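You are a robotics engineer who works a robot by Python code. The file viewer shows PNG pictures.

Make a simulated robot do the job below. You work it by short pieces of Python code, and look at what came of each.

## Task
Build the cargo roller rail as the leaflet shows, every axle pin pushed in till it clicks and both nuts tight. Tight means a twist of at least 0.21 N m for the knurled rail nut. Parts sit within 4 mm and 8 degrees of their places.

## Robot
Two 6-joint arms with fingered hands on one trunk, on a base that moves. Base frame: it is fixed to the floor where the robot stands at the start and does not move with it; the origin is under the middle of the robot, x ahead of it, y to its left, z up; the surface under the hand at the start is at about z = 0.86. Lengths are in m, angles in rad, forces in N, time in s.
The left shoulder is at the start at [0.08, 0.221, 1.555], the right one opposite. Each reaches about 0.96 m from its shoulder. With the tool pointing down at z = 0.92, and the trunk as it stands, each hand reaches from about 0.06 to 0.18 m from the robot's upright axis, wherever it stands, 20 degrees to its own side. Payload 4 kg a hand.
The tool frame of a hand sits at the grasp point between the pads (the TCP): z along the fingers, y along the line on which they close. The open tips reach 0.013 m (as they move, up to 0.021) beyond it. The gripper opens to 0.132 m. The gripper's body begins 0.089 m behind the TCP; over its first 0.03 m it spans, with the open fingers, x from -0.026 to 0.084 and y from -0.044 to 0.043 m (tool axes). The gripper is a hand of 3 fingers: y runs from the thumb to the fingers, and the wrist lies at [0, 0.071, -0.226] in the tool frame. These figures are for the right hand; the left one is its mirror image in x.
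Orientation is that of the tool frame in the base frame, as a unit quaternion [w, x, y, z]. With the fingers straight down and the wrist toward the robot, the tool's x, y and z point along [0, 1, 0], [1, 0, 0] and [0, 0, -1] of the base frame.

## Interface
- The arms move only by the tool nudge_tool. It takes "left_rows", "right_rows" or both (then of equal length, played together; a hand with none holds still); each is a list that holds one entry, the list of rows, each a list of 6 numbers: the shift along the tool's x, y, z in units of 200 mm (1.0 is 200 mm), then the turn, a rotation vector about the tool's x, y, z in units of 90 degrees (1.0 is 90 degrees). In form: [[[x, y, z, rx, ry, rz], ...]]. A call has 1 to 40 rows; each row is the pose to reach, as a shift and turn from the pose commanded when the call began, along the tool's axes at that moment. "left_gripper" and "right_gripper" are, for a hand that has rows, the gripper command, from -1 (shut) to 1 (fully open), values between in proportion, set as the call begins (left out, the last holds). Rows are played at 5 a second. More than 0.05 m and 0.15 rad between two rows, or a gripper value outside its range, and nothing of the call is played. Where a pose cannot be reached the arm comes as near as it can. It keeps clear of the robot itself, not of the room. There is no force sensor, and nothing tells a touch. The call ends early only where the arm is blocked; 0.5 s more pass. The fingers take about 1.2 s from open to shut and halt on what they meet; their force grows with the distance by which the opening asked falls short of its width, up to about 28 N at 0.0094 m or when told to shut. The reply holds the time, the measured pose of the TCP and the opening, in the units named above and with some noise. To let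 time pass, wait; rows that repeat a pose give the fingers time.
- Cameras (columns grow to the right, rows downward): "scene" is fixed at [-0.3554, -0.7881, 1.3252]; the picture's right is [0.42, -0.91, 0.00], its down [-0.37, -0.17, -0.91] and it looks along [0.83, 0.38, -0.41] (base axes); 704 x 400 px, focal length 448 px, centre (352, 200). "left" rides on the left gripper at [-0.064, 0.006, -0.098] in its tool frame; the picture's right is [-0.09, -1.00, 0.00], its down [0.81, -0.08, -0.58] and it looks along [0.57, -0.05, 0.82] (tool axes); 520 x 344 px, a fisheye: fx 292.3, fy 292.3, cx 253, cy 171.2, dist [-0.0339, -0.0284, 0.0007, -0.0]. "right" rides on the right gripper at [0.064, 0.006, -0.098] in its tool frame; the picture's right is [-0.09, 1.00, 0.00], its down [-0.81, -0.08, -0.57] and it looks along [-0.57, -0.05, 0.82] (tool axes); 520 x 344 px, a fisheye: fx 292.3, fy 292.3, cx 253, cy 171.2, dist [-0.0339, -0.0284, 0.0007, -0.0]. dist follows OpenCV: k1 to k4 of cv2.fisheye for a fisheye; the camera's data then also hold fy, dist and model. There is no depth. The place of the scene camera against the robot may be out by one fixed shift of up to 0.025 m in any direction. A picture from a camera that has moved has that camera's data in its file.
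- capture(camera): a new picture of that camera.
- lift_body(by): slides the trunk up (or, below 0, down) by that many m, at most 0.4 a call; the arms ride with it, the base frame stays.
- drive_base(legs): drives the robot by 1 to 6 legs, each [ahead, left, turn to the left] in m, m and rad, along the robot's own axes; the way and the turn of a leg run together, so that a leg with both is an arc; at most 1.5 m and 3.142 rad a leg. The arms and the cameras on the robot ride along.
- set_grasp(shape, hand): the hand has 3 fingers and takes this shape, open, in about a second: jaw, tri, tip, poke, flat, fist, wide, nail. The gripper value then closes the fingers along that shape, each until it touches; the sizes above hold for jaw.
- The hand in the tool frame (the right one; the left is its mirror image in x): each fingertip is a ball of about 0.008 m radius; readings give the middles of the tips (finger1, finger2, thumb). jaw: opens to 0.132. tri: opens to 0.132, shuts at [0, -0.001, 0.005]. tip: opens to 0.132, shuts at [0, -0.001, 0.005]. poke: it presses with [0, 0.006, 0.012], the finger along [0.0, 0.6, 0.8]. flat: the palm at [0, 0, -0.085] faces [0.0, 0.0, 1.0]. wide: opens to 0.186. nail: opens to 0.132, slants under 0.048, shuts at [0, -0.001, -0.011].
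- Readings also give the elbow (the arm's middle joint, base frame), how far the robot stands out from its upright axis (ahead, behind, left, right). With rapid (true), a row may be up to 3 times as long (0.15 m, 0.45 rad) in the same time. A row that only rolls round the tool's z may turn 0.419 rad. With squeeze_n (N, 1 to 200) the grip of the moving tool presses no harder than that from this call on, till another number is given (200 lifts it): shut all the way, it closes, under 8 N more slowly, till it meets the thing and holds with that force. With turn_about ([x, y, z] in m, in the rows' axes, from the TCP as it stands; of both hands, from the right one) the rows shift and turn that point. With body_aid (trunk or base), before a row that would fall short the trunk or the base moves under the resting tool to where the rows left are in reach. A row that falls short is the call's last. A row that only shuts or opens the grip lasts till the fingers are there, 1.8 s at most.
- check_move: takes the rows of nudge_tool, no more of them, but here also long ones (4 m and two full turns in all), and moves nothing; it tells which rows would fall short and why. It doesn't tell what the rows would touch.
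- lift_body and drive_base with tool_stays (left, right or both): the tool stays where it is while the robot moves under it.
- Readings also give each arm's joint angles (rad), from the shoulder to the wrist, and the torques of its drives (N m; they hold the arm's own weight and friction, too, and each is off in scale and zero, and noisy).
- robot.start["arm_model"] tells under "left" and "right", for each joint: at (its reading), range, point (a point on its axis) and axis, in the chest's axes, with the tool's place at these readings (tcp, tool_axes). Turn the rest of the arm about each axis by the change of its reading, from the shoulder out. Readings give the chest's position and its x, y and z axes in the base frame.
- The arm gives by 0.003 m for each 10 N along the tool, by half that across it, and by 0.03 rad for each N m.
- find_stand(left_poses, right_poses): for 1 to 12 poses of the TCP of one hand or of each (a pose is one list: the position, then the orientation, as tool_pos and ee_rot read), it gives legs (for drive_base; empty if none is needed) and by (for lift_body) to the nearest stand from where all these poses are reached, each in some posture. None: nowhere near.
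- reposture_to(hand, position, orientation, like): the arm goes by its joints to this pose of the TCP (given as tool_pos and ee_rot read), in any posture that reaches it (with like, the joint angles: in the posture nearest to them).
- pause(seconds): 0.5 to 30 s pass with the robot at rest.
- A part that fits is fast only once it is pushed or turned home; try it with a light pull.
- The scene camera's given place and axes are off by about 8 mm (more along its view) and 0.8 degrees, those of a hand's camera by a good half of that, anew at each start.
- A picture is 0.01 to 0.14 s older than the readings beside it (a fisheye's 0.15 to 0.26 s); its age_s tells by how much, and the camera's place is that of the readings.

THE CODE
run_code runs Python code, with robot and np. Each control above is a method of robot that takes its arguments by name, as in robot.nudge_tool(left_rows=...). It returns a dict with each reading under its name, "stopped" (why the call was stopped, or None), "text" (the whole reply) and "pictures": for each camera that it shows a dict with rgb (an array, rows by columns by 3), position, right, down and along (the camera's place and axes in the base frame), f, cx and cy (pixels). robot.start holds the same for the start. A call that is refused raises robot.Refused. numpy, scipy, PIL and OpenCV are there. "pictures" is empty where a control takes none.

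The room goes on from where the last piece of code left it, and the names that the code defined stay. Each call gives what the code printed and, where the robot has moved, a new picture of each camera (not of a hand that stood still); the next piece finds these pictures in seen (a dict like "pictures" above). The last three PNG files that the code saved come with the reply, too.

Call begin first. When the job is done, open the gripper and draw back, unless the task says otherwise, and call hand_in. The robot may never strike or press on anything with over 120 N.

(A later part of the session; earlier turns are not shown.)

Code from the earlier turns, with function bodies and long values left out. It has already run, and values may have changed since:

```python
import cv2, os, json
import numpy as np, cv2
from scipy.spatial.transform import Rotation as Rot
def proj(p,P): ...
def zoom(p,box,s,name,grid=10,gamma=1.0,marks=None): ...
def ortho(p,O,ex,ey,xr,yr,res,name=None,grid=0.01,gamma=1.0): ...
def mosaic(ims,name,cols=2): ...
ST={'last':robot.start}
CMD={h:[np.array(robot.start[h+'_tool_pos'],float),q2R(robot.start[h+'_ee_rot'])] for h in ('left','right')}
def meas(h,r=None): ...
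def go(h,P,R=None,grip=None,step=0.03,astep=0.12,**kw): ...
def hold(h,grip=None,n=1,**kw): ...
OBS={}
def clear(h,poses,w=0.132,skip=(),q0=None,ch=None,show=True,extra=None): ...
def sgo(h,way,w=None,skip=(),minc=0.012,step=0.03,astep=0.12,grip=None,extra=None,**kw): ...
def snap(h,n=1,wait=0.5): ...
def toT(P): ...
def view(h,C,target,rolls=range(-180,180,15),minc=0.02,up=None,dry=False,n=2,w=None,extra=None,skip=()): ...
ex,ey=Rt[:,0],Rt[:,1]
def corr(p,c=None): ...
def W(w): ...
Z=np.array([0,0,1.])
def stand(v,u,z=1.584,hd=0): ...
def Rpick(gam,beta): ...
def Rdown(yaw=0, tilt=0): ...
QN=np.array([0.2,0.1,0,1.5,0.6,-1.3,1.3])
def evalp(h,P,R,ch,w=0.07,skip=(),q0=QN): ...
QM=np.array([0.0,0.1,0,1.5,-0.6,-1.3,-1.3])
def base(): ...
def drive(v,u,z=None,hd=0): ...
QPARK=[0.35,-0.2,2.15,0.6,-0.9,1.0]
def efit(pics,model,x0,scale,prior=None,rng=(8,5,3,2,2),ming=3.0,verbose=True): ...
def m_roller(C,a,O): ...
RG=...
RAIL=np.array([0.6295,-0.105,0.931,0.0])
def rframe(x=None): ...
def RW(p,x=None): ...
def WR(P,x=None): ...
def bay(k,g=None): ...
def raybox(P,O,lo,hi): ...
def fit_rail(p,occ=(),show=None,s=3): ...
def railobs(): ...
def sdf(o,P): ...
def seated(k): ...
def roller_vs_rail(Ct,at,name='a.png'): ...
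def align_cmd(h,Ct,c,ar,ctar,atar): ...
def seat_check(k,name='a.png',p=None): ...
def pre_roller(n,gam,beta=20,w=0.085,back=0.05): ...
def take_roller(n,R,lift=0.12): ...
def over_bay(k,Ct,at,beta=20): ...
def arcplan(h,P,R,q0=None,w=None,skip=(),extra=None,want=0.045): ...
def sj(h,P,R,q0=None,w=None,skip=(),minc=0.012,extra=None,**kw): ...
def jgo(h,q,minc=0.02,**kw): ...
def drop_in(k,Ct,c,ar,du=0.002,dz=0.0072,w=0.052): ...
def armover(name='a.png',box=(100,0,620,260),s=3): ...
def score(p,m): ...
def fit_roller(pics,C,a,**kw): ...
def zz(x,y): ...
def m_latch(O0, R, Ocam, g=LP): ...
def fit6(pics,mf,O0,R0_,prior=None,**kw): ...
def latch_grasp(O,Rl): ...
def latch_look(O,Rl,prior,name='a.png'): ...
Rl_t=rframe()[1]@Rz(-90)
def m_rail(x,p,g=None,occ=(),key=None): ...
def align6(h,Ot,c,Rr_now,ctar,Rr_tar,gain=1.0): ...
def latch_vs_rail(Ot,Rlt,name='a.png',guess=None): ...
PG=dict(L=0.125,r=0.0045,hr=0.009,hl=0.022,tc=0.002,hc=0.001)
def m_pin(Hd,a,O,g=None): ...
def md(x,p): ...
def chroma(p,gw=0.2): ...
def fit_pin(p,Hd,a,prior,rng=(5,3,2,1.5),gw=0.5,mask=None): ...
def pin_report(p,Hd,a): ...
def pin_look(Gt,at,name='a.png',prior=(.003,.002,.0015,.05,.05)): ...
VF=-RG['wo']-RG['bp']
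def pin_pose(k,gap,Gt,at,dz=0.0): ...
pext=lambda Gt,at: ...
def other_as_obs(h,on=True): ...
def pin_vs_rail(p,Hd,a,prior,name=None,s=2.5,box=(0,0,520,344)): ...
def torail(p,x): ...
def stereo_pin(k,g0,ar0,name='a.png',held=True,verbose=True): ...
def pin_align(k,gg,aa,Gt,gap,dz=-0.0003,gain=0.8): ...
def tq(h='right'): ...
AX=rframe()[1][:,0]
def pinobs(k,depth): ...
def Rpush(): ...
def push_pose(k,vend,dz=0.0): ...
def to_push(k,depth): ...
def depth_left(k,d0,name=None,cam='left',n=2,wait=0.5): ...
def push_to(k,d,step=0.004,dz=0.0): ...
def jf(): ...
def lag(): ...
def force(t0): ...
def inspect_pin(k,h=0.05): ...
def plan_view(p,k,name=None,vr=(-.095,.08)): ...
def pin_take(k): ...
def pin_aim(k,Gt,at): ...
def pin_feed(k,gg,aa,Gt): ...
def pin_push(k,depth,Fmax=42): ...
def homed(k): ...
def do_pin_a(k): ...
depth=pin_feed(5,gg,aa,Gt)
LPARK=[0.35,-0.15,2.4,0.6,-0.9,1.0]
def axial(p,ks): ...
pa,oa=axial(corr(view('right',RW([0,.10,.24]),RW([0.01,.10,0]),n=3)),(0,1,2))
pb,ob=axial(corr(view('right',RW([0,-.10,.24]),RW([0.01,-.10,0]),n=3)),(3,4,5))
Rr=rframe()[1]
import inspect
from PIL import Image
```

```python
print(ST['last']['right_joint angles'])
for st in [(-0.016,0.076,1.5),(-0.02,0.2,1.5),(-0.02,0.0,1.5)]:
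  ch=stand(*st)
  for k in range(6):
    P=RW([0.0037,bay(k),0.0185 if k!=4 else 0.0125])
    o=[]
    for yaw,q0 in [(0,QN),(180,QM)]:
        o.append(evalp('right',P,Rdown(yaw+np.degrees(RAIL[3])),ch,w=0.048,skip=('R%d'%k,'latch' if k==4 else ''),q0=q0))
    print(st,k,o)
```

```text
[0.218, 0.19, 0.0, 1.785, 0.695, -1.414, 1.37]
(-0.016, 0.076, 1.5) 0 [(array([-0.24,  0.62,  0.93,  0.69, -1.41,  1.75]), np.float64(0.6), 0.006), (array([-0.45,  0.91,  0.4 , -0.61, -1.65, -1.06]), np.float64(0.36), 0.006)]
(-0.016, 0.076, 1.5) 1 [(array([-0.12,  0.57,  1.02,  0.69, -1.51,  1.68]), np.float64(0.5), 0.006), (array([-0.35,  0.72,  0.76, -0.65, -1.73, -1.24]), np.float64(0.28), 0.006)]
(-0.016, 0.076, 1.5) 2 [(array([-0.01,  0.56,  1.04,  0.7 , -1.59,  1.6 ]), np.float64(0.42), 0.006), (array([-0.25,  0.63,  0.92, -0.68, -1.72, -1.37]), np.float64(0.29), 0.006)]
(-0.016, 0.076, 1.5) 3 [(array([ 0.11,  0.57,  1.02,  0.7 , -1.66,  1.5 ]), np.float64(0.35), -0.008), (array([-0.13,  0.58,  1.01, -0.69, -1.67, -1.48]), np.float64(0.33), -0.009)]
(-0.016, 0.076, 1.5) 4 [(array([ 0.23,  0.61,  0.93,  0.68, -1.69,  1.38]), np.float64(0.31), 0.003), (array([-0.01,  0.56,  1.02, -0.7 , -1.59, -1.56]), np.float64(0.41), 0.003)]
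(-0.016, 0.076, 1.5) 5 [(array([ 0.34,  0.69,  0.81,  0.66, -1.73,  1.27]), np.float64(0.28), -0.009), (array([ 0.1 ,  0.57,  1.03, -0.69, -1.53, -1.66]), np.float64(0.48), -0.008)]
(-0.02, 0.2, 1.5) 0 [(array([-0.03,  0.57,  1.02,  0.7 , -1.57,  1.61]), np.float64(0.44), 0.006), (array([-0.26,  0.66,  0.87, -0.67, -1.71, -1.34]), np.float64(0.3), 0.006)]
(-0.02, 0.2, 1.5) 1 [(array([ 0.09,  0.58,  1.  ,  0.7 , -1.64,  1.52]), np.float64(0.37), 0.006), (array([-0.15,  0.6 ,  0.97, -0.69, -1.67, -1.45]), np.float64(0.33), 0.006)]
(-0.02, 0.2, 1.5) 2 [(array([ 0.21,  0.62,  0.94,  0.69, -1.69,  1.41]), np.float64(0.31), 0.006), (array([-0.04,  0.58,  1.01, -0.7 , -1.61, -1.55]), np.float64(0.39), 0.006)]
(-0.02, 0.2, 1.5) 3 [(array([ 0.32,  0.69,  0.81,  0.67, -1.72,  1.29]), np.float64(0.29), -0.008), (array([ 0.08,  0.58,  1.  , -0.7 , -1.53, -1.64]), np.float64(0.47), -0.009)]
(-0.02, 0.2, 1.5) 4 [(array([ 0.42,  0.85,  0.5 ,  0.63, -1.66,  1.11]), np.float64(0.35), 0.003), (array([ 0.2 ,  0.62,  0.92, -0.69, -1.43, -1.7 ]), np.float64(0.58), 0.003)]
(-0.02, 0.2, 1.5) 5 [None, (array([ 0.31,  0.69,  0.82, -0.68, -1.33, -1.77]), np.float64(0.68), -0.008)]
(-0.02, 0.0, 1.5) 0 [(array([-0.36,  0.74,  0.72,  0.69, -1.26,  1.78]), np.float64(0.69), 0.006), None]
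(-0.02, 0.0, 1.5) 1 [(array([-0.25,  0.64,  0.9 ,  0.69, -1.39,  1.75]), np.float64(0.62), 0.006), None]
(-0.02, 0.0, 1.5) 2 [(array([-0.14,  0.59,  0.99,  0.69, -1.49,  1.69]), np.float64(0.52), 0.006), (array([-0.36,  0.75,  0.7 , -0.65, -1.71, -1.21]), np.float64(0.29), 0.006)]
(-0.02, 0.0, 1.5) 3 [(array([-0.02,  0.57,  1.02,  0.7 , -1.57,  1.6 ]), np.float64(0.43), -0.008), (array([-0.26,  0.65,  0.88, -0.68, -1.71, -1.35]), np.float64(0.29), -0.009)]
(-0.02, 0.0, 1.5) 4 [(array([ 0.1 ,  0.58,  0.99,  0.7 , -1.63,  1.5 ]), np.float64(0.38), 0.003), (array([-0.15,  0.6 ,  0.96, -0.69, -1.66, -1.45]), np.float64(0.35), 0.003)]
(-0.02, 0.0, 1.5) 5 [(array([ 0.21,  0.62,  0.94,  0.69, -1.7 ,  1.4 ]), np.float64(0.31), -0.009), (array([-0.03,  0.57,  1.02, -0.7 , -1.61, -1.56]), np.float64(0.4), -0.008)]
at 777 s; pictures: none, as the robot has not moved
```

```python
YAWR=np.degrees(RAIL[3])
def wforce(t0,h='right'):
    J=jf(); d=tq()-t0
    return J,d
print(np.round(jf(),3), tq())
def recentre(k,dv=-0.0037,v0=0.0037,zc=0.025,wopen=0.032,sq=4):
    R=Rdown(YAWR)
    P=RW([v0,bay(k),zc+0.0045])
    sk=('R%d'%k,)+(('latch',) if k in(3,4,5) else ())
    sj('right',P+Z*0.05,R,q0=QN,w=wopen,grip=W(wopen),minc=0.012)
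    hold('right',W(wopen),3,quiet=True)
    sgo('right',[(P,R)],w=wopen,skip=sk,minc=0.002,step=0.012,quiet=True)
    t0=tq()
    hold('right',-1,4,squeeze_n=sq,quiet=True)
    print('width',ST['last']['right_grip_width'],'dtq',np.round(tq()-t0,2),lag())
    t1=tq()
    go('right',P+AX*dv,R,step=0.001,quiet=True)
    print('width',ST['last']['right_grip_width'],'dtq',np.round(tq()-t1,2),lag())
    hold('right',W(wopen+0.002),4,quiet=True)
    go('right',P+AX*dv+Z*0.05,R,step=0.015,quiet=True)
recentre(0)
p=corr(view('right',RW([0,.10,.24]),RW([0.01,.10,0]),n=3))
print(axial(p,[0,1,2]))
```

```text
[[-0.286 -0.5    0.   ]
 [ 0.356 -0.264  0.573]
 [ 0.066 -0.049  0.464]
 [ 0.11   0.193  0.062]
 [ 0.124 -0.134  0.121]
 [-0.061  0.039 -0.055]] [ 0.51 12.39  6.95  0.63  0.55  0.06]
clear right [('R0', (0.046, 7, 18)), ('R1', (0.053, 6, 9)), ('latch', (0.06, 0, 9)), ('bw', (0.061, 7, 0))] n 8 ikerr 0.0000 margin 0.45 q [-0.24  0.62  1.12  0.68 -1.55  1.86]
right t780 P [ 0.6067 -0.1939  1.012 ] err mm [-0.  2.  0.] deg [-0.1  0.   0.1] w 0.0316 q [-0.25  0.6   1.16  0.67 -1.56  1.88]
clear right [('R1', (0.018, 4, 1)), ('P0', (0.021, 4, 18)), ('V0-1', (0.026, 4, 0)), ('V01', (0.026, 4, 18))] n 5 ikerr 0.0000 margin 0.48 q [-0.24  0.61  0.98  0.68 -1.44  1.78]
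width 0.0199 dtq [-0.15 -0.37 -1.21 -0.03 -0.18  0.03] (array([-0.4,  0.2,  1.6]), array([-0.1, -0. ,  0.2]))
width 0.0191 dtq [-1.28 -3.48 -0.42 -0.07 -0.24  0.21] (array([-0.3,  0.1,  0.7]), array([-0.1, -0.1,  0.1]))
view roll 0 clear 0.043 q [-0.16  0.23  1.74  0.63 -1.34  1.44]
pic 166
efit n 185 inl 0.92 mad 0.25
rail seen - model (mm,mm,mm,mrad) [-0.3 -0.3 -0.8 -1. ]
roller 0 [ 3.6 -0.1 -0.4]
roller 1 [3.9 0.2 2.3]
roller 2 [ 1.4  0.3 -0.5]
({'position': array([ 0.5775, -0.2594,  1.1642]), 'right': array([-0.4103, -0.9119,  0.0099]), 'down': array([-0.9113,  0.4096, -0.0431]), 'along': array([ 0.0353, -0.0267, -0.999 ]), 'f': 292.3, 'cx': 253.0, 'cy': 171.2, 'fy': 292.3, 'dist': array([-0.0339, -0.0284,  0.0007, -0.    ]), 'model': 'fisheye', 'age_s': 0.227, 'rgb': array([[[1, 1, 1],
        [0, 0, 0],
        [0, 0, 0],
        ...,
        [0, 0, 0],
        [0, 0, 1],
        [0, 0, 0]],

       [[0, 0, 0],
        [0, 0, 0],
        [0, 0, 0],
        ...,
        [1, 1, 1],
        [0, 0, 0],
        [0, 0, 0]],

       [[0, 0, 0],
        [0, 0, 1],
        [0, 0, 0],
        ...,
        [0, 0, 0],
        [1, 1, 1],
        [0, 0, 0]],

       ...,

       [[0, 0, 0],
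        [1, 1, 1],
        [1, 1, 0],
        ...,
        [0, 0, 0],
        [0, 0, 0],
        [0, 0, 0]],

       [[0, 0, 0],
        [0, 0, 0],
        [1, 0, 1],
        ...,
        [0, 0, 0],
        [0, 0, 0],
        [0, 0, 0]],

       [[0, 0, 0],
        [0, 0, 0],
        [0, 0, 0],
        ...,
        [0, 0, 0],
        [0, 0, 0],
        [0, 0, 0]]], shape=(344, 520, 3), dtype=uint8), 'cam': 'right', 'r': {'stopped': None, 'clock': 789.8, 'left_tool_pos': [0.6817, 0.1957, 1.2919], 'left_ee_rot': [0.691, -0.002, 0.714, 0.113], 'left_grip_width': 0.132, 'left_shape': 'jaw', 'left_fingertips': [[-0.0123, 0.0739, 0.0055], [0.0122, 0.0738, 0.0056], [-0.0002, -0.0752, 0.0036]], 'left_joint angles': [0.356, -0.161, 0.0, 2.41, 0.602, -0.902, 1.0], 'left_joint torques': [0.11, 9.47, -0.42, 6.95, 0.36, 0.7, -0.28], 'left_elbow': [0.1559, 0.2488, 1.123], 'right_tool_pos': [0.5841, -0.2609, 1.0547], 'right_ee_rot': [0.082, 0.934, -0.153, 0.311], 'right_grip_width': 0.0337, 'right_shape': 'jaw', 'right_fingertips': [[0.0119, 0.025, 0.0061], [-0.0119, 0.0247, 0.005], [-0.0009, -0.0255, 0.0036]], 'right_joint angles': [-0.162, 0.218, 0.0, 1.751, 0.62, -1.342, 1.452], 'right_joint torques': [0.44, 13.75, -1.15, 7.08, 0.58, 0.52, 0.06], 'right_elbow': [0.1129, -0.1865, 1.1463], 'trunk travel left (down, up)': [-0.752, 0.088], 'robot x, y, heading': [0.016, 0.0764, -0.418], 'stands out': [0.685, 0.29, 0.458, 0.303], 'chest position': [0.0174, 0.0762, 1.4993], 'chest axes': [[0.9131, -0.4078, -0.0019], [0.4078, 0.9131, -0.0003], [0.0019, -0.0005, 1.0]]}, 'id': 166, 'corr': True, 'raw': {'position': array([ 0.5756, -0.2583,  1.1718]), 'right': array([-0.4055, -0.9141,  0.0009]), 'down': array([-0.9133,  0.4051, -0.0426]), 'along': array([ 0.0386, -0.0182, -0.9991]), 'f': 292.3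, 'cx': 253.0, 'cy': 171.2, 'fy': 292.3, 'dist': array([-0.0339, -0.0284,  0.0007, -0.    ]), 'model': 'fisheye', 'age_s': 0.227, 'rgb': array([[[1, 1, 1],
        [0, 0, 0],
        [0, 0, 0],
        ...,
        [0, 0, 0],
        [0, 0, 1],
        [0, 0, 0]],

       [[0, 0, 0],
        [0, 0, 0],
        [0, 0, 0],
        ...,
        [1, 1, 1],
        [0, 0, 0],
        [0, 0, 0]],

       [[0, 0, 0],
        [0, 0, 1],
        [0, 0, 0],
        ...,
        [0, 0, 0],
        [1, 1, 1],
        [0, 0, 0]],

       ...,

       [[0, 0, 0],
        [1, 1, 1],
        [1, 1, 0],
        ...,
        [0, 0, 0],
        [0, 0, 0],
        [0, 0, 0]],

       [[0, 0, 0],
        [0, 0, 0],
        [1, 0, 1],
        ...,
        [0, 0, 0],
        [0, 0, 0],
        [0, 0, 0]],

       [[0, 0, 0],
        [0, 0, 0],
        [0, 0, 0],
        ...,
        [0, 0, 0],
        [0, 0, 0],
        [0, 0, 0]]], shape=(344, 520, 3), dtype=uint8), 'cam': 'right', 'r': {'stopped': None, 'clock': 789.8, 'left_tool_pos': [0.6817, 0.1957, 1.2919], 'left_ee_rot': [0.691, -0.002, 0.714, 0.113], 'left_grip_width': 0.132, 'left_shape': 'jaw', 'left_fingertips': [[-0.0123, 0.0739, 0.0055], [0.0122, 0.0738, 0.0056], [-0.0002, -0.0752, 0.0036]], 'left_joint angles': [0.356, -0.161, 0.0, 2.41, 0.602, -0.902, 1.0], 'left_joint torques': [0.11, 9.47, -0.42, 6.95, 0.36, 0.7, -0.28], 'left_elbow': [0.1559, 0.2488, 1.123], 'right_tool_pos': [0.5841, -0.2609, 1.0547], 'right_ee_rot': [0.082, 0.934, -0.153, 0.311], 'right_grip_width': 0.0337, 'right_shape': 'jaw', 'right_fingertips': [[0.0119, 0.025, 0.0061], [-0.0119, 0.0247, 0.005], [-0.0009, -0.0255, 0.0036]], 'right_joint angles': [-0.162, 0.218, 0.0, 1.751, 0.62, -1.342, 1.452], 'right_joint torques': [0.44, 13.75, -1.15, 7.08, 0.58, 0.52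, 0.06], 'right_elbow': [0.1129, -0.1865, 1.1463], 'trunk travel left (down, up)': [-0.752, 0.088], 'robot x, y, heading': [0.016, 0.0764, -0.418], 'stands out': [0.685, 0.29, 0.458, 0.303], 'chest position': [0.0174, 0.0762, 1.4993], 'chest axes': [[0.9131, -0.4078, -0.0019], [0.4078, 0.9131, -0.0003], [0.0019, -0.0005, 1.0]]}, 'id': 166}}, {0: np.float64(0.0035993933144450106), 1: np.float64(0.003850280258941655), 2: np.float64(0.0014122648230498525)})
at 790 s; pictures: scene, right
```

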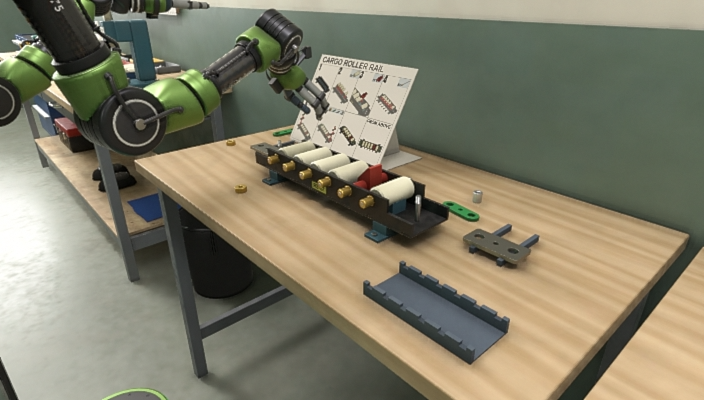

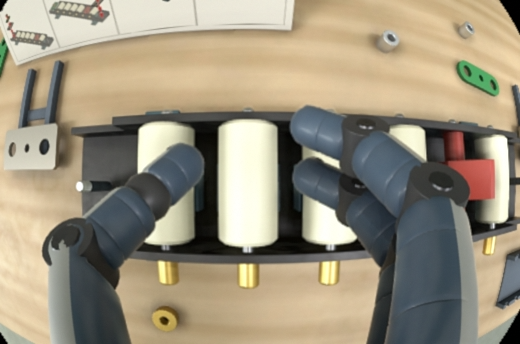

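```python
hold('right',1,6,quiet=True)
p=corr(snap('right',3))
pp,o=axial(p,[0,1,2])
zoom(p,(110,90,390,300),4,'z.png')
```

```text
efit n 202 inl 0.96 mad 0.23
rail seen - model (mm,mm,mm,mrad) [-0.4 -0.3 -0.7 -1. ]
roller 0 [ 3.5 -0.5  1. ]
roller 1 [3.7 0.2 2.3]
roller 2 [3.6 0.7 2.1]
at 792 s; pictures: scene, right, z.png
```

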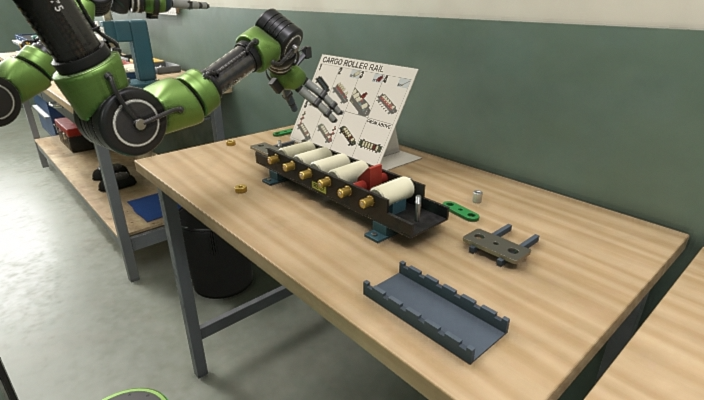

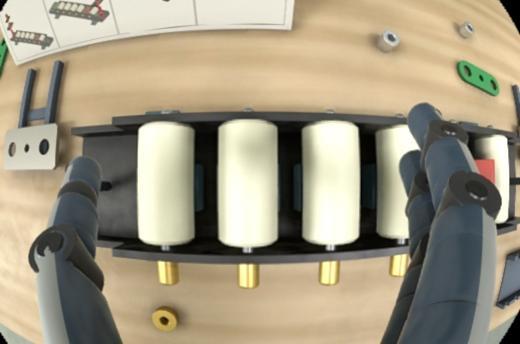

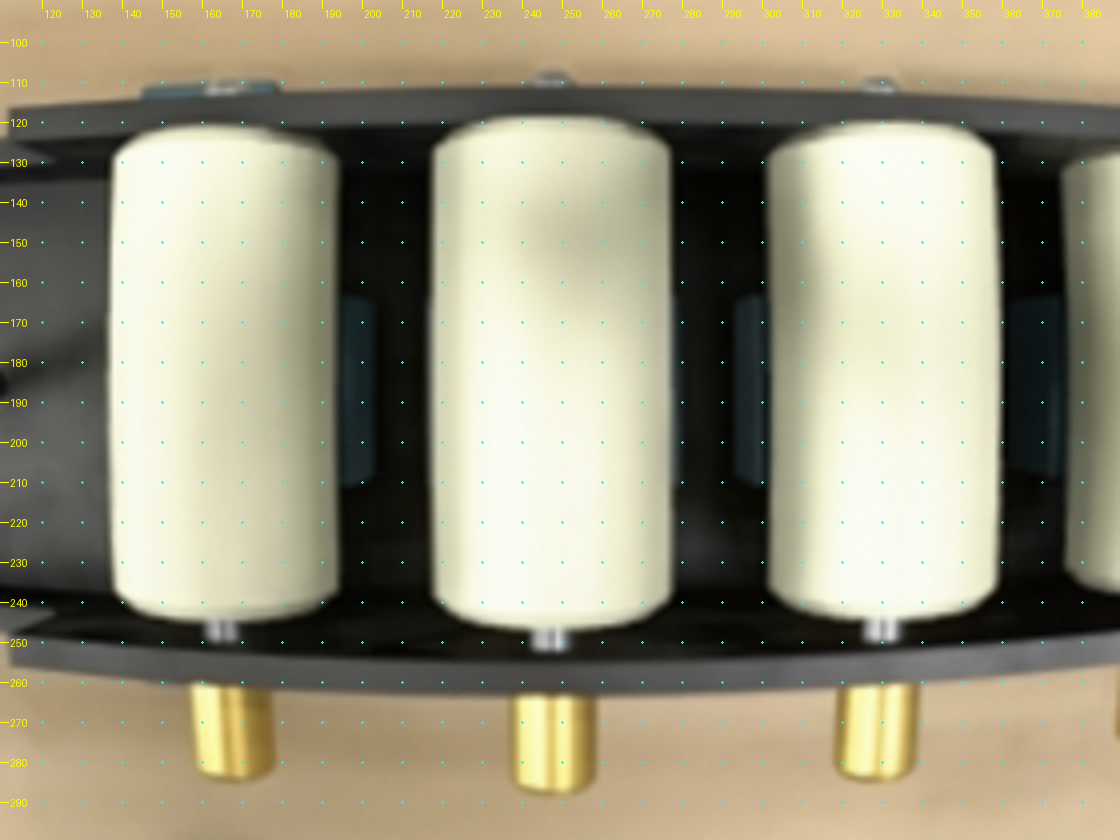

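```python
def fwr(t0):
    J=jf(); d=tq()-t0
    A=J[3:]; 
    F=np.linalg.lstsq(J[2:]*np.array([.15,1,1,1])[:,None],d[2:]*np.array([.15,1,1,1]),rcond=None)[0]
    return np.round(toT(F),1)
def recentre(k,dv=-0.005,v0=0.0037,zc=0.014,wopen=0.048,sq=8,log=True,fmax=9):
    R=Rdown(YAWR)
    P=RW([v0,bay(k),zc+0.0045])
    sk=('R%d'%k,)+(('latch',) if k==4 else ())
    sj('right',P+Z*0.055,R,q0=QN,w=wopen,grip=W(wopen),minc=0.008,quiet=True)
    hold('right',W(wopen),3,quiet=True)
    sgo('right',[(P,R)],w=wopen,skip=sk,minc=0.001,step=0.012,quiet=True)
    t0=tq()
    hold('right',-1,4,squeeze_n=sq,quiet=True)
    print('width',ST['last']['right_grip_width'],'dtq',np.round(tq()-t0,2),lag())
    t1=tq(); n=int(round(abs(dv)/0.001))
    for i in range(1,n+1):
        go('right',P+AX*dv*i/n,R,quiet=True)
        if log: print(i,'w',ST['last']['right_grip_width'],'dtq',np.round(tq()-t1,2),'F %.1f'%force(t1),lag()[0],np.round(np.array(ST['last']['right_fingertips'])[:,0]*1000,1))
        if abs(force(t1))>fmax: break
    hold('right',W(wopen+0.002),4,quiet=True)
    go('right',CMD['right'][0]+Z*0.055,R,step=0.015,quiet=True)
    hold('right',1,1,quiet=True)
recentre(0)
p=corr(view('right',RW([0,.10,.24]),RW([0.01,.10,0]),n=3,w=0.132))
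pp,o=axial(p,[0,1,2])
```

```text
clear right [('R0', (0.044, 5, 18)), ('R1', (0.046, 5, 0)), ('studL', (0.054, 5, 18)), ('bw', (0.056, 5, 0))] n 6 ikerr 0.0000 margin 0.47 q [-0.24  0.61  1.11  0.68 -1.54  1.86]
clear right [('R1', (0.006, 4, 1)), ('V01', (0.015, 4, 18)), ('V0-1', (0.016, 4, 9)), ('V11', (0.017, 4, 0))] n 5 ikerr 0.0000 margin 0.49 q [-0.24  0.62  0.94  0.69 -1.41  1.75]
width 0.0367 dtq [ 0.51  0.4  -0.61 -0.22 -0.17 -0.03] (array([-0.5,  0.2,  1.5]), array([-0. ,  0.1,  0.2]))
1 w 0.0367 dtq [-0.38 -1.15  1.19 -0.02 -0.26  0.27] F -1.4 [-1.1  0.3  1.3] [ 11.4 -11.4  -0.2]
2 w 0.0367 dtq [-1.14 -1.27  0.94  0.   -0.18  0.22] F -1.0 [-0.2 -1.1  0.6] [ 11.4 -11.4  -0.2]
3 w 0.0367 dtq [-0.27 -1.75  0.22  0.1  -0.26  0.26] F -1.5 [-0.8 -1.   0.4] [ 11.4 -11.4  -0.2]
4 w 0.0367 dtq [-0.9  -2.24  0.28  0.08 -0.41  0.23] F -2.0 [-1.6  0.3  1.7] [ 11.4 -11.4  -0.3]
5 w 0.0367 dtq [-1.18 -3.41 -1.    0.1  -0.45  0.22] F -2.1 [-0.9  0.7  0.3] [ 11.4 -11.4  -0.3]
view roll 0 clear 0.037 q [-0.16  0.23  1.74  0.62 -1.34  1.45]
pic 168
efit n 200 inl 0.94 mad 0.22
rail seen - model (mm,mm,mm,mrad) [-0.5  0.5 -0.3 -1.2]
roller 0 [-0.8 -0.4  0.5]
roller 1 [3.8 0.2 1.3]
roller 2 [3.7 0.7 1.5]
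at 808 s; pictures: scene
```

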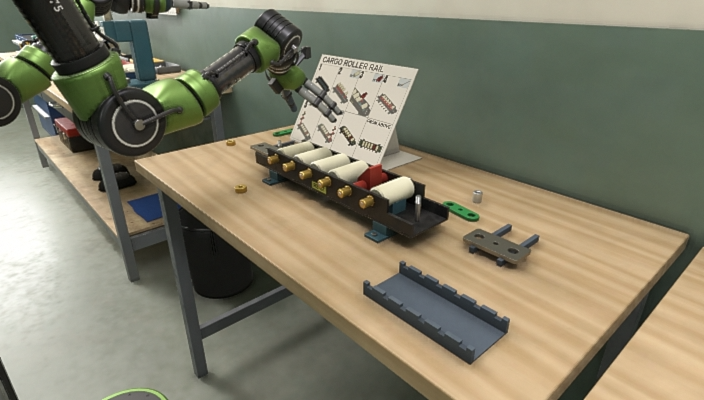

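```python
def recentre(k,dv=-0.0043,v0=0.0037,zc=0.014,wopen=0.048,sq=8,lean=0,sk=None,minc=0.001):
    R=Rdown(YAWR); Rl=Rot.from_rotvec(AX*np.radians(lean)).as_matrix(); R=Rl@R
    P=RW([v0,bay(k),0])+Rl@(Z*(zc+0.0045)); up=Rl@Z
    if sk is None: sk=('R%d'%k,)+(('latch',) if k in (3,4) else ())
    sj('right',P+up*0.06,R,q0=QN,w=wopen,grip=W(wopen),minc=0.008,quiet=True)
    hold('right',W(wopen),3,quiet=True)
    sgo('right',[(P,R)],w=wopen,skip=sk,minc=minc,step=0.012,quiet=True)
    t0=tq()
    hold('right',-1,4,squeeze_n=sq,quiet=True)
    print('width',ST['last']['right_grip_width'],'dtq',np.round(tq()-t0,2),lag())
    t1=tq()
    go('right',P+AX*dv,R,step=0.001,quiet=True)
    print('w',ST['last']['right_grip_width'],'F %.1f'%force(t1),lag()[0])
    hold('right',W(wopen+0.002),4,quiet=True)
    go('right',CMD['right'][0]+up*0.06,R,step=0.015,quiet=True)
for k in (1,2,3): recentre(k)
hold('right',1,2,quiet=True)
p=corr(view('right',RW([0,.05,.24]),RW([0.01,.05,0]),n=3,w=0.132))
pp,o=axial(p,[0,1,2,3])
```

```text
clear right [('R1', (0.046, 4, 9)), ('R0', (0.048, 4, 18)), ('R2', (0.049, 4, 9)), ('bw', (0.057, 4, 0))] n 6 ikerr 0.0000 margin 0.37 q [-0.13  0.57  1.19  0.69 -1.64  1.79]
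clear right [('R2', (0.006, 4, 1)), ('R0', (0.006, 4, 19)), ('V11', (0.015, 4, 18)), ('V1-1', (0.016, 4, 9))] n 5 ikerr 0.0000 margin 0.39 q [-0.13  0.57  1.02  0.69 -1.51  1.69]
width 0.0357 dtq [ 1.48 -0.9  -1.12 -0.31 -0.17 -0.04] (array([ 0.1, -0.4,  1.2]), array([-0.4,  0. , -0.2]))
w 0.0357 F -1.5 [-0.5 -0.1  1.1]
clear right [('R2', (0.048, 3, 18)), ('R3', (0.05, 3, 0)), ('R1', (0.05, 3, 18)), ('bw', (0.06, 3, 0))] n 4 ikerr 0.0000 margin 0.26 q [-0.01  0.56  1.22  0.71 -1.73  1.71]
clear right [('R3', (0.006, 4, 10)), ('R1', (0.006, 4, 19)), ('V21', (0.015, 4, 18)), ('V2-1', (0.016, 4, 9))] n 5 ikerr 0.0000 margin 0.31 q [-0.01  0.56  1.05  0.7  -1.59  1.6 ]
width 0.0364 dtq [-0.68 -1.26 -0.47 -0.13 -0.16  0.05] (array([0.4, 0.9, 0.6]), array([-0.2,  0.1, -0.2]))
w 0.0364 F -0.7 [-0.6  1.3  1.5]
clear right [('latch', (0.025, 3, 9)), ('R2', (0.041, 1, 18)), ('R3', (0.042, 1, 0)), ('R1', (0.058, 0, 18))] n 4 ikerr 0.0000 margin 0.21 q [ 0.11  0.57  1.2   0.72 -1.79  1.62]
clear right [('R2', (0.006, 4, 19)), ('V31', (0.015, 4, 18)), ('V3-1', (0.016, 4, 9)), ('V2-1', (0.017, 4, 18))] n 5 ikerr 0.0000 margin 0.24 q [ 0.11  0.57  1.02  0.7  -1.66  1.5 ]
width 0.0351 dtq [-0.16 -0.81  0.68 -0.05 -0.12  0.05] (array([ 0.4, -0.6,  2.2]), array([-0.3, -0.1, -0.2]))
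w 0.035 F -1.6 [-0.4  0.9  1.5]
Traceback (most recent call last):
  File "code104", line 18, in <module>
    p=corr(view('right',RW([0,.05,.24]),RW([0.01,.05,0]),n=3,w=0.132))
           ~~~~^^^^^^^^^^^^^^^^^^^^^^^^^^^^^^^^^^^^^^^^^^^^^^^^^^^^^^
RuntimeError: no view
at 839 s; pictures: scene, right
```

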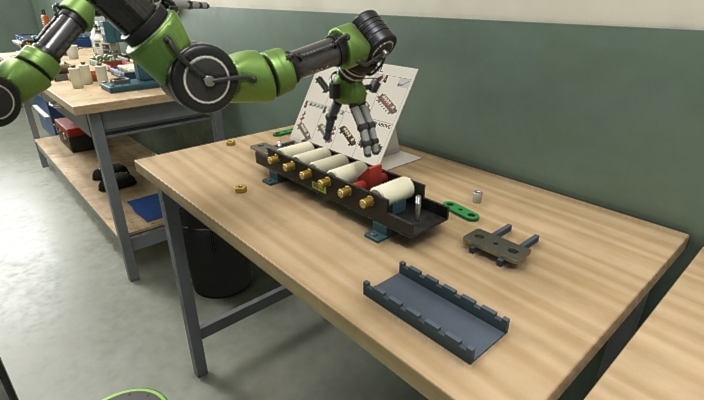

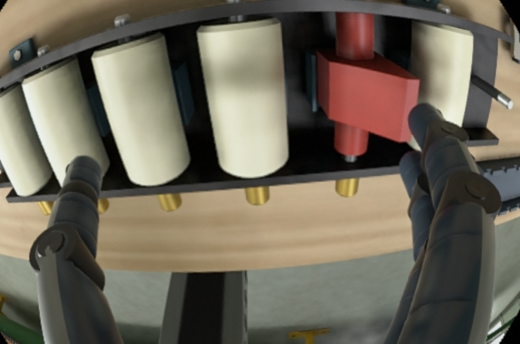

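```python
go('right',CMD['right'][0]+Z*0.03,quiet=True)
p=corr(view('right',RW([0,.03,.24]),RW([0.01,.03,0]),n=3,w=0.132))
pp,o=axial(p,[0,1,2,3])
for lean in (15,20,-15,-20):
    Rl=Rot.from_rotvec(AX*np.radians(lean)).as_matrix(); R=Rl@Rdown(YAWR)
    for v0 in (0.0037,-0.015):
        P=RW([v0,bay(5),0])+Rl@(Z*(0.0185))
        print(lean,v0,np.round(toT(Rl@Z),2)); clear('right',[(P,R)],0.048,skip=('R5',),q0=QN)
```

```text
view roll 0 clear 0.039 q [-0.    0.21  1.75  0.71 -1.43  1.33]
pic 169
efit n 233 inl 0.92 mad 0.24
rail seen - model (mm,mm,mm,mrad) [-0.6 -0.7 -1.6 -1.1]
roller 0 [-0.7 -0.1 -0.4]
roller 1 [ 0.7 -0.8  2.4]
roller 2 [-0.4  0.   4.7]
roller 3 [0.2 0.9 2.4]
15 0.0037 [-0.   -0.26  0.97]
clear right [('latch', (0.005, 0, 21)), ('V5-1', (0.009, 0, 9)), ('studR', (0.009, 0, 13)), ('P5', (0.021, 0, 18))] n 1 ikerr 0.0000 margin 0.27 q [ 0.42  0.92  0.3   0.85 -1.69  1.04]
15 -0.015 [-0.   -0.26  0.97]
clear right [('latch', (0.005, 0, 21)), ('studR', (0.008, 0, 4)), ('V5-1', (0.009, 0, 0)), ('fw', (0.016, 0, 9))] n 1 ikerr 0.0000 margin 0.20 q [ 0.44  0.75  0.63  0.87 -1.8   1.15]
20 0.0037 [-0.   -0.34  0.94]
clear right [('studR', (0.005, 0, 13)), ('V5-1', (0.006, 0, 0)), ('latch', (0.009, 0, 21)), ('P5', (0.021, 0, 18))] n 1 ikerr 0.0115 margin 0.22 q [ 0.45  0.83  0.47  0.92 -1.79  1.09]
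20 -0.015 [-0.   -0.34  0.94]
clear right [('studR', (0.003, 0, 4)), ('V5-1', (0.006, 0, 0)), ('latch', (0.009, 0, 21)), ('fw', (0.016, 0, 10))] n 1 ikerr 0.0000 margin 0.23 q [ 0.46  0.86  0.38  0.91 -1.77  1.04]
-15 0.0037 [0.   0.26 0.97]
clear right [('latch', (-0.018, 0, 22)), ('V51', (0.008, 0, 18)), ('P4', (0.012, 0, 21)), ('V4-1', (0.013, 0, 18))] n 1 ikerr 0.0000 margin 0.32 q [ 0.23  0.61  0.99  0.43 -1.69  1.38]
-15 -0.015 [0.   0.26 0.97]
clear right [('latch', (-0.013, 0, 23)), ('V51', (0.008, 0, 18)), ('P4', (0.012, 0, 21)), ('V4-1', (0.013, 0, 18))] n 1 ikerr 0.0000 margin 0.27 q [ 0.24  0.54  1.1   0.43 -1.74  1.39]
-20 0.0037 [0.   0.34 0.94]
clear right [('latch', (-0.023, 0, 23)), ('V51', (0.006, 0, 18)), ('P4', (0.008, 0, 21)), ('V4-1', (0.01, 0, 18))] n 1 ikerr 0.0000 margin 0.33 q [ 0.19  0.59  1.02  0.34 -1.67  1.4 ]
-20 -0.015 [0.   0.34 0.94]
clear right [('latch', (-0.015, 0, 24)), ('V51', (0.006, 0, 18)), ('P4', (0.008, 0, 21)), ('V4-1', (0.01, 0, 18))] n 1 ikerr 0.0000 margin 0.29 q [ 0.2   0.53  1.13  0.35 -1.71  1.41]
at 842 s; pictures: scene, right
```

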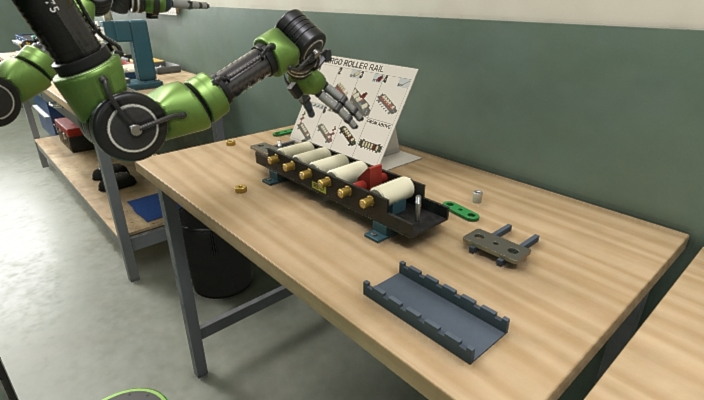

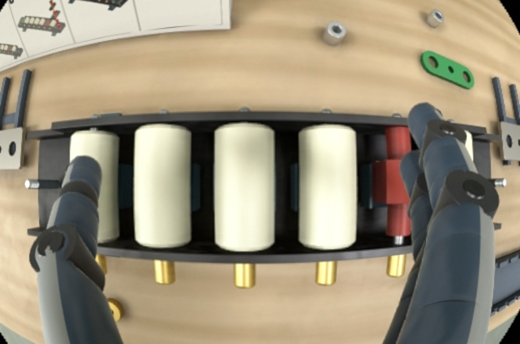

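```python
drive(-0.02,-0.04,1.5)
recentre(5,lean=16,minc=0.002)
go('right',CMD['right'][0]+Z*0.02,quiet=True)
recentre(4,zc=0.0075,wopen=0.046,minc=0.002)
go('right',CMD['right'][0]+Z*0.04,grip=1,quiet=True)
p=corr(view('right',RW([0,-.11,.24]),RW([0.01,-.11,0]),n=3,w=0.132))
pp,o=axial(p,[3,4,5])
```

```text
base [-0.024 -0.042 -0.264  1.499] R [ 0.6362 -0.1907  1.0546] L [0.5394 0.3368 1.2927]
clear right [('latch', (0.037, 4, 18)), ('studR', (0.039, 5, 9)), ('R5', (0.048, 4, 9)), ('bw', (0.051, 5, 0))] n 6 ikerr 0.0000 margin 0.18 q [ 0.27  0.65  0.97  0.97 -1.83  1.46]
clear right [('latch', (0.006, 4, 21)), ('V5-1', (0.008, 4, 0)), ('studR', (0.008, 4, 13)), ('P5', (0.021, 4, 18))] n 5 ikerr 0.0000 margin 0.20 q [ 0.25  0.66  0.79  0.95 -1.7   1.33]
width 0.0339 dtq [ 1.57 -1.01  0.32 -0.24  0.07  0.09] (array([ 2. ,  2.8, -1.9]), array([-0. ,  0.1, -0. ]))
w 0.0339 F -2.8 [-0.1  1.9 -0.9]
clear right [('latch', (0.016, 3, 18)), ('R5', (0.039, 2, 0)), ('R3', (0.045, 3, 18)), ('bw', (0.054, 3, 0))] n 4 ikerr 0.0000 margin 0.17 q [ 0.02  0.57  1.19  0.71 -1.73  1.67]
clear right [('R5', (0.003, 4, 3)), ('R3', (0.003, 4, 21)), ('V3-1', (0.011, 4, 18)), ('V51', (0.012, 4, 0))] n 5 ikerr 0.0000 margin 0.31 q [ 0.02  0.57  1.01  0.7  -1.59  1.56]
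width 0.0371 dtq [-0.18  1.33  0.72  0.   -0.14  0.17] (array([1.5, 1.3, 0.4]), array([ 0.1,  0. , -0.1]))
w 0.0372 F -1.5 [0.8 1.2 0.8]
view roll 0 clear 0.063 q [ 0.05  0.22  1.74  0.73 -1.46  1.3 ]
pic 170
efit n 211 inl 0.95 mad 0.20
rail seen - model (mm,mm,mm,mrad) [-1.1  0.8 -1.4  0.1]
roller 3 [ 0.3 -0.6  1.5]
latch [ 1.6 -0.5  0.4] [ 0.8 -0.4  0.1]
roller 5 [1.1 0.4 1.2]
at 869 s; pictures: scene, right, left
```

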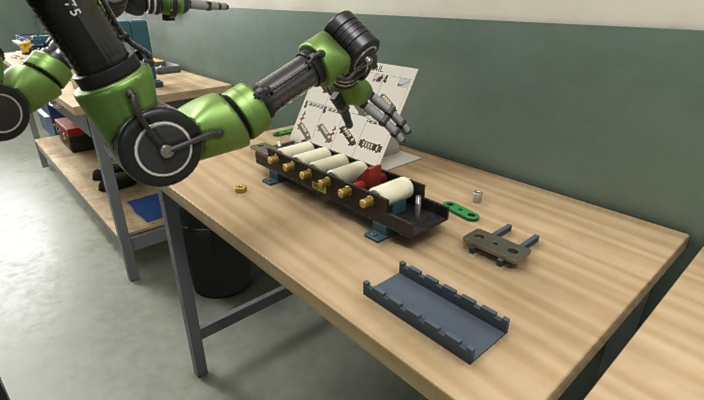

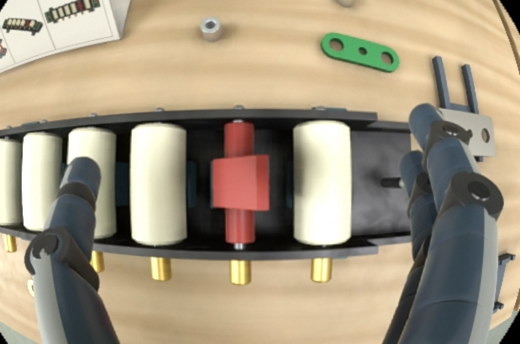

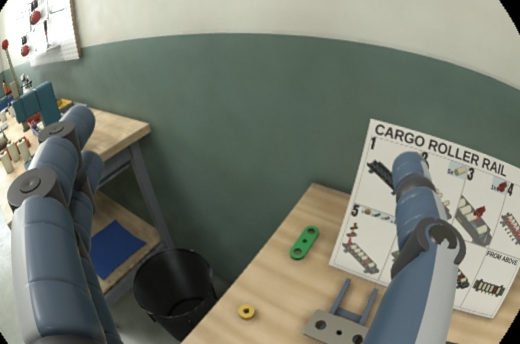

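```python
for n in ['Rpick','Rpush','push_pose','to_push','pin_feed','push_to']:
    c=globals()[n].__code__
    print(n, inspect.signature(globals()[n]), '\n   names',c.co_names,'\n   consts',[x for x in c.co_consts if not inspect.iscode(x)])
print(VF,PG)
R=Rpick(YAWR,20); print(np.round([toT(R[:,i]) for i in range(3)],2))
for st in [(-0.085,-0.04,1.5),(-0.085,-0.04,1.4),(-0.085,0.1,1.4)]:
  ch=stand(*st)
  for k in range(6):
    P=RW([-0.0745,bay(k),0])-R[:,2]*0.0045
    print(st,k,evalp('right',P,R,ch,w=0.03,skip=('H%d'%k,'P%d'%k),q0=QN),evalp('right',P-AX*0.05,R,ch,w=0.03,skip=('H%d'%k,'P%d'%k),q0=QN))
```

```text
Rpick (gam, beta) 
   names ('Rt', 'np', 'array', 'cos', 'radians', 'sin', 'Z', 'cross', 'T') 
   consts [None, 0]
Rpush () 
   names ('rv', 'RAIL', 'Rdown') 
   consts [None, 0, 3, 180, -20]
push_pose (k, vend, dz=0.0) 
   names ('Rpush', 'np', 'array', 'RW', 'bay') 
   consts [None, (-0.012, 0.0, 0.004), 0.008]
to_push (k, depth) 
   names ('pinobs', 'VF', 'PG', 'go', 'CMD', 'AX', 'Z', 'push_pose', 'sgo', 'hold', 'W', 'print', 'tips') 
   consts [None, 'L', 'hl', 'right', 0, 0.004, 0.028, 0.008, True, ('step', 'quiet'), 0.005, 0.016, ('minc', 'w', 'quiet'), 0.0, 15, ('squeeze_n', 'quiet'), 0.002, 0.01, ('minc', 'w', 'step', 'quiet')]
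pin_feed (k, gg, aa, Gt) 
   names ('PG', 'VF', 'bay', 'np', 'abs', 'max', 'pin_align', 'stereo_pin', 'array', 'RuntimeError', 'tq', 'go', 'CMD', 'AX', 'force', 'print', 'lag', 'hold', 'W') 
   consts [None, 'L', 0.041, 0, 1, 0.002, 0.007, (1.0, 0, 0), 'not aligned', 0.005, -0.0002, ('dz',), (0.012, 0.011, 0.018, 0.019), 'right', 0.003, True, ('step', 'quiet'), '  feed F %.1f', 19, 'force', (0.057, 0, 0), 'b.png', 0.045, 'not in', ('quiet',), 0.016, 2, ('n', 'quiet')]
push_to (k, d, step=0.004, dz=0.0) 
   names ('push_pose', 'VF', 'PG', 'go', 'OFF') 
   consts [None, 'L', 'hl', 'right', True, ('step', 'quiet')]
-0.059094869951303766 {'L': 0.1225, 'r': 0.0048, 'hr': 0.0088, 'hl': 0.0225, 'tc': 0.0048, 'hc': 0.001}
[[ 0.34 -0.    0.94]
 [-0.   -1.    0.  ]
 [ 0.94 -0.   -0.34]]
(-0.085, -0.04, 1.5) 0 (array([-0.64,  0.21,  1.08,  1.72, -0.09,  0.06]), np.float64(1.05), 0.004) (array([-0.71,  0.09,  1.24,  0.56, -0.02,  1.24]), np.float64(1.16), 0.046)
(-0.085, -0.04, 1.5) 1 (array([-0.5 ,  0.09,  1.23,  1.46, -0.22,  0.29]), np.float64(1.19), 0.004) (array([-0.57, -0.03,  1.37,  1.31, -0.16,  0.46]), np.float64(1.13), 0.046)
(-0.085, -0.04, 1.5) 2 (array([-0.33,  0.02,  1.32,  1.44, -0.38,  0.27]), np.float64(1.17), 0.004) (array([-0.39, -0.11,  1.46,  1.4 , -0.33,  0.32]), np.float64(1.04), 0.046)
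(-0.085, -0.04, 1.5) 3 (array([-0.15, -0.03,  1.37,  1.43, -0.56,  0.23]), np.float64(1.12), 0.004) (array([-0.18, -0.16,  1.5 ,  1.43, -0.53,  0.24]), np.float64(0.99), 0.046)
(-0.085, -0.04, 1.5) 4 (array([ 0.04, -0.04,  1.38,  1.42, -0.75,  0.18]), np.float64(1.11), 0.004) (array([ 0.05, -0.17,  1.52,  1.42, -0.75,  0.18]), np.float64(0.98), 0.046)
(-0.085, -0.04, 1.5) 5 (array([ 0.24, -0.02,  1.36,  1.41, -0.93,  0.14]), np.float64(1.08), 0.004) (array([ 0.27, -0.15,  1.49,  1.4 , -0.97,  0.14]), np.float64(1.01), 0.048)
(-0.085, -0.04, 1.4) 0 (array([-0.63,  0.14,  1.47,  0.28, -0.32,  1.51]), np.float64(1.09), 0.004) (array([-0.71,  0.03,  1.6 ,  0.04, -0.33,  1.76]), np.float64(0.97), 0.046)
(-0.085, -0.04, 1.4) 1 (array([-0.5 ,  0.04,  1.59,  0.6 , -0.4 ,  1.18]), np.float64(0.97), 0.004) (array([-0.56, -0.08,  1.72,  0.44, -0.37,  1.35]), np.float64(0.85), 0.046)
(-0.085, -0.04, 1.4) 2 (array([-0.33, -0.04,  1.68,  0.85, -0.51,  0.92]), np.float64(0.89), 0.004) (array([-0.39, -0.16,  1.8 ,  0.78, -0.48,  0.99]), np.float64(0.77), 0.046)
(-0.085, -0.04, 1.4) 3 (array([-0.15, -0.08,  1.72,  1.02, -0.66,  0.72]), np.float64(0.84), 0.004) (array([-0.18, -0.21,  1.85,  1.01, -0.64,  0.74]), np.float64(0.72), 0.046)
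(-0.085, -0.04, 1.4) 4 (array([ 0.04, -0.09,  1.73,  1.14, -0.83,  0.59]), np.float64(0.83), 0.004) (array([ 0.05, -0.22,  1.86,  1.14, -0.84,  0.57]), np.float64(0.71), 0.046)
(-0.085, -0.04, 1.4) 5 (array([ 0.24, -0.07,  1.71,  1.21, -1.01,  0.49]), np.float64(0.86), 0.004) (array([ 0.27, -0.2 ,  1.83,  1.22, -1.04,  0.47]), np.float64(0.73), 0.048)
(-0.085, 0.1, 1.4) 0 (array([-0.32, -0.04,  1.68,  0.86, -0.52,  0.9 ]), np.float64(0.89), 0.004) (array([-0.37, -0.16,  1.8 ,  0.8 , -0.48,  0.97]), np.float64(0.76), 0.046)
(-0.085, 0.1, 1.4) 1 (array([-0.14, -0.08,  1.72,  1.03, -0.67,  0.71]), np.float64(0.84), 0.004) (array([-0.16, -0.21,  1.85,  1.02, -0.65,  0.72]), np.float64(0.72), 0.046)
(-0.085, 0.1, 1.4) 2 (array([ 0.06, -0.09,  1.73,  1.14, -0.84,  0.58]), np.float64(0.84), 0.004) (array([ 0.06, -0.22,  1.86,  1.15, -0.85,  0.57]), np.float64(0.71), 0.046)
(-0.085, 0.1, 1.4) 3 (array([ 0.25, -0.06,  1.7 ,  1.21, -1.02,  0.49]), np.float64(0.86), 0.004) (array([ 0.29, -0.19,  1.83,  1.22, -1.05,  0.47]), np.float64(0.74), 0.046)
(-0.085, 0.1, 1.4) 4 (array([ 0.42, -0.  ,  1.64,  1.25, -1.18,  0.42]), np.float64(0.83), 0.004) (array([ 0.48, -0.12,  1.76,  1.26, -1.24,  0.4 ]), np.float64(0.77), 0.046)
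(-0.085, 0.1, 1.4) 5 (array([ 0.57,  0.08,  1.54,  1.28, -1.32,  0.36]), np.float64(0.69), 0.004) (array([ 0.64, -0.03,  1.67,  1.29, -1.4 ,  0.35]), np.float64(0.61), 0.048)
at 869 s; pictures: none, as the robot has not moved
```

```python
drive(-0.085,0.06,1.45)
R=Rpick(YAWR,20)
def headpose(k): return RW([-0.0745,bay(k),0])-R[:,2]*0.0045
k=3
P=headpose(k)
sj('right',P-AX*0.05+Z*0.08,R,q0=QN,w=0.132,grip=W(0.03),minc=0.015)
sgo('right',[(P-AX*0.04,R),(P,R)],w=0.03,skip=('H%d'%k,'P%d'%k),minc=0.002,step=0.015)
p0=corr(snap('right',2))
c=proj(p0,RW([-0.062,bay(k),0])); print(c)
zoom(p0,(int(c[0])-70,int(c[1])-60,int(c[0])+70,int(c[1])+60),6,'a.png',gamma=0.8)
```

```text
base [-0.084  0.062 -0.092  1.45 ] R [ 0.5735 -0.1125  1.0069] L [0.478  0.4395 1.2433]
clear right [('latch', (0.034, 0, 0)), ('fw', (0.036, 1, 9)), ('H4', (0.043, 1, 9)), ('R2', (0.045, 0, 18))] n 5 ikerr 0.0000 margin 0.63 q [ 0.16 -0.22  1.94  1.13 -0.98  0.62]
right t874 P [ 0.4018 -0.3278  1.0124] err mm [-0.8  0.4 -1.6] deg [ 0.3 -0.1 -0.3] w 0.0323 q [ 0.16 -0.23  1.96  1.13 -0.97  0.62]
clear right [('fw', (0.004, 8, 0)), ('fwl', (0.012, 8, 18)), ('R3', (0.015, 8, 0)), ('H2', (0.016, 8, 21))] n 9 ikerr 0.0000 margin 0.67 q [ 0.14 -0.07  1.57  1.29 -0.87  0.36]
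right t877 P [ 0.447  -0.3497  0.9346] err mm [-1.2 -1.1  0.6] deg [ 0.3 -0.1 -0.1] w 0.0297 q [ 0.14 -0.09  1.59  1.29 -0.87  0.36]
[[245.5502 134.9842]]
Traceback (most recent call last):
  File "code108", line 10, in <module>
    zoom(p0,(int(c[0])-70,int(c[1])-60,int(c[0])+70,int(c[1])+60),6,'a.png',gamma=0.8)
             ~~~^^^^^^
TypeError: only length-1 arrays can be converted to Python scalars
at 878 s; pictures: scene, right, left
```

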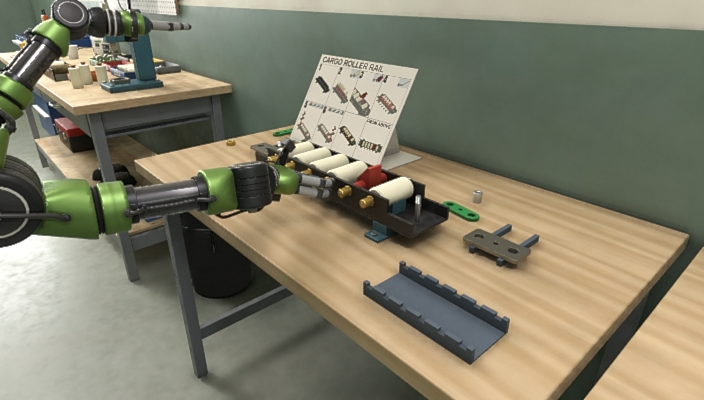

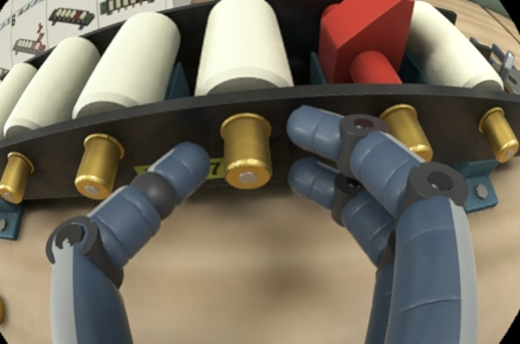

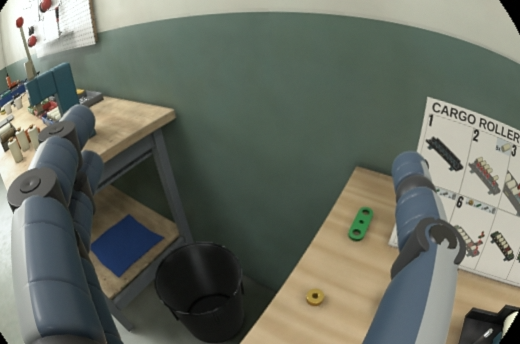

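```python
zoom(p0,(176,80,316,200),6,'a.png',gamma=0.8)
hold('right',-1,4,squeeze_n=26,quiet=True)
print(ST['last']['right_grip_width'],ST['last']['right_fingertips'])
t1=tq()
def forceall(t0):
    J=jf(); d=tq()-t0; w=np.array([.3,.3,.4,1,1,1])
    return np.round(toT(np.linalg.lstsq(J*w[:,None],d*w,rcond=None)[0]),1)
for i in range(1,8):
    go('right',P-AX*0.001*i,R,quiet=True)
    F=forceall(t1)
    print(i,'F %.1f'%force(t1),F,np.round(tq()-t1,2),lag()[0],ST['last']['right_grip_width'])
    if abs(F[0])>16: break
p1=corr(snap('right',2))
zoom(p1,(176,80,316,200),6,'b.png',gamma=0.8)
go('right',P,R,step=0.003,quiet=True)
hold('right',W(0.03),4,quiet=True)
p2=corr(snap('right',2))
zoom(p2,(176,80,316,200),6,'c.png',gamma=0.8)
```

```text
0.0088 [[0.0118, 0.0089, 0.0053], [-0.0116, 0.0101, 0.0052], [0.0001, -0.0156, 0.0023]]
1 F -2.5 [-2.8  0.8  2. ] [-1.49 -0.64  1.41 -0.17 -0.18  0.12] [-0.4  0.6  0.1] 0.0088
2 F -3.9 [-3.5  0.5  2.1] [-0.61 -0.67  1.1  -0.04 -0.32  0.19] [-1.7  0.4 -0.1] 0.0094
3 F -6.9 [-6.9  0.6  2.3] [-0.76 -2.29  0.77 -0.09 -0.6   0.23] [-2.6  0.4 -0.3] 0.0094
4 F -9.7 [-10.1  -0.2   1.9] [ 0.14 -3.88 -0.09 -0.12 -0.84  0.31] [-3.4  0.4 -0.4] 0.0093
5 F -10.5 [-11.9  -0.3   3. ] [-0.28 -4.29  0.62 -0.29 -0.89  0.33] [-4.4  0.4 -0.4] 0.0093
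6 F -10.1 [-12.6  -0.3   4.1] [-0.19 -3.96  1.07 -0.11 -0.9   0.27] [-5.3 -0.9 -0.9] 0.0093
7 F -8.0 [-8.9  0.7  2.6] [-0.76 -3.23  0.36  0.01 -0.78  0.08] [-6.  -0.9 -0.9] 0.0093
at 886 s; pictures: scene, a.png, b.png, c.png
```

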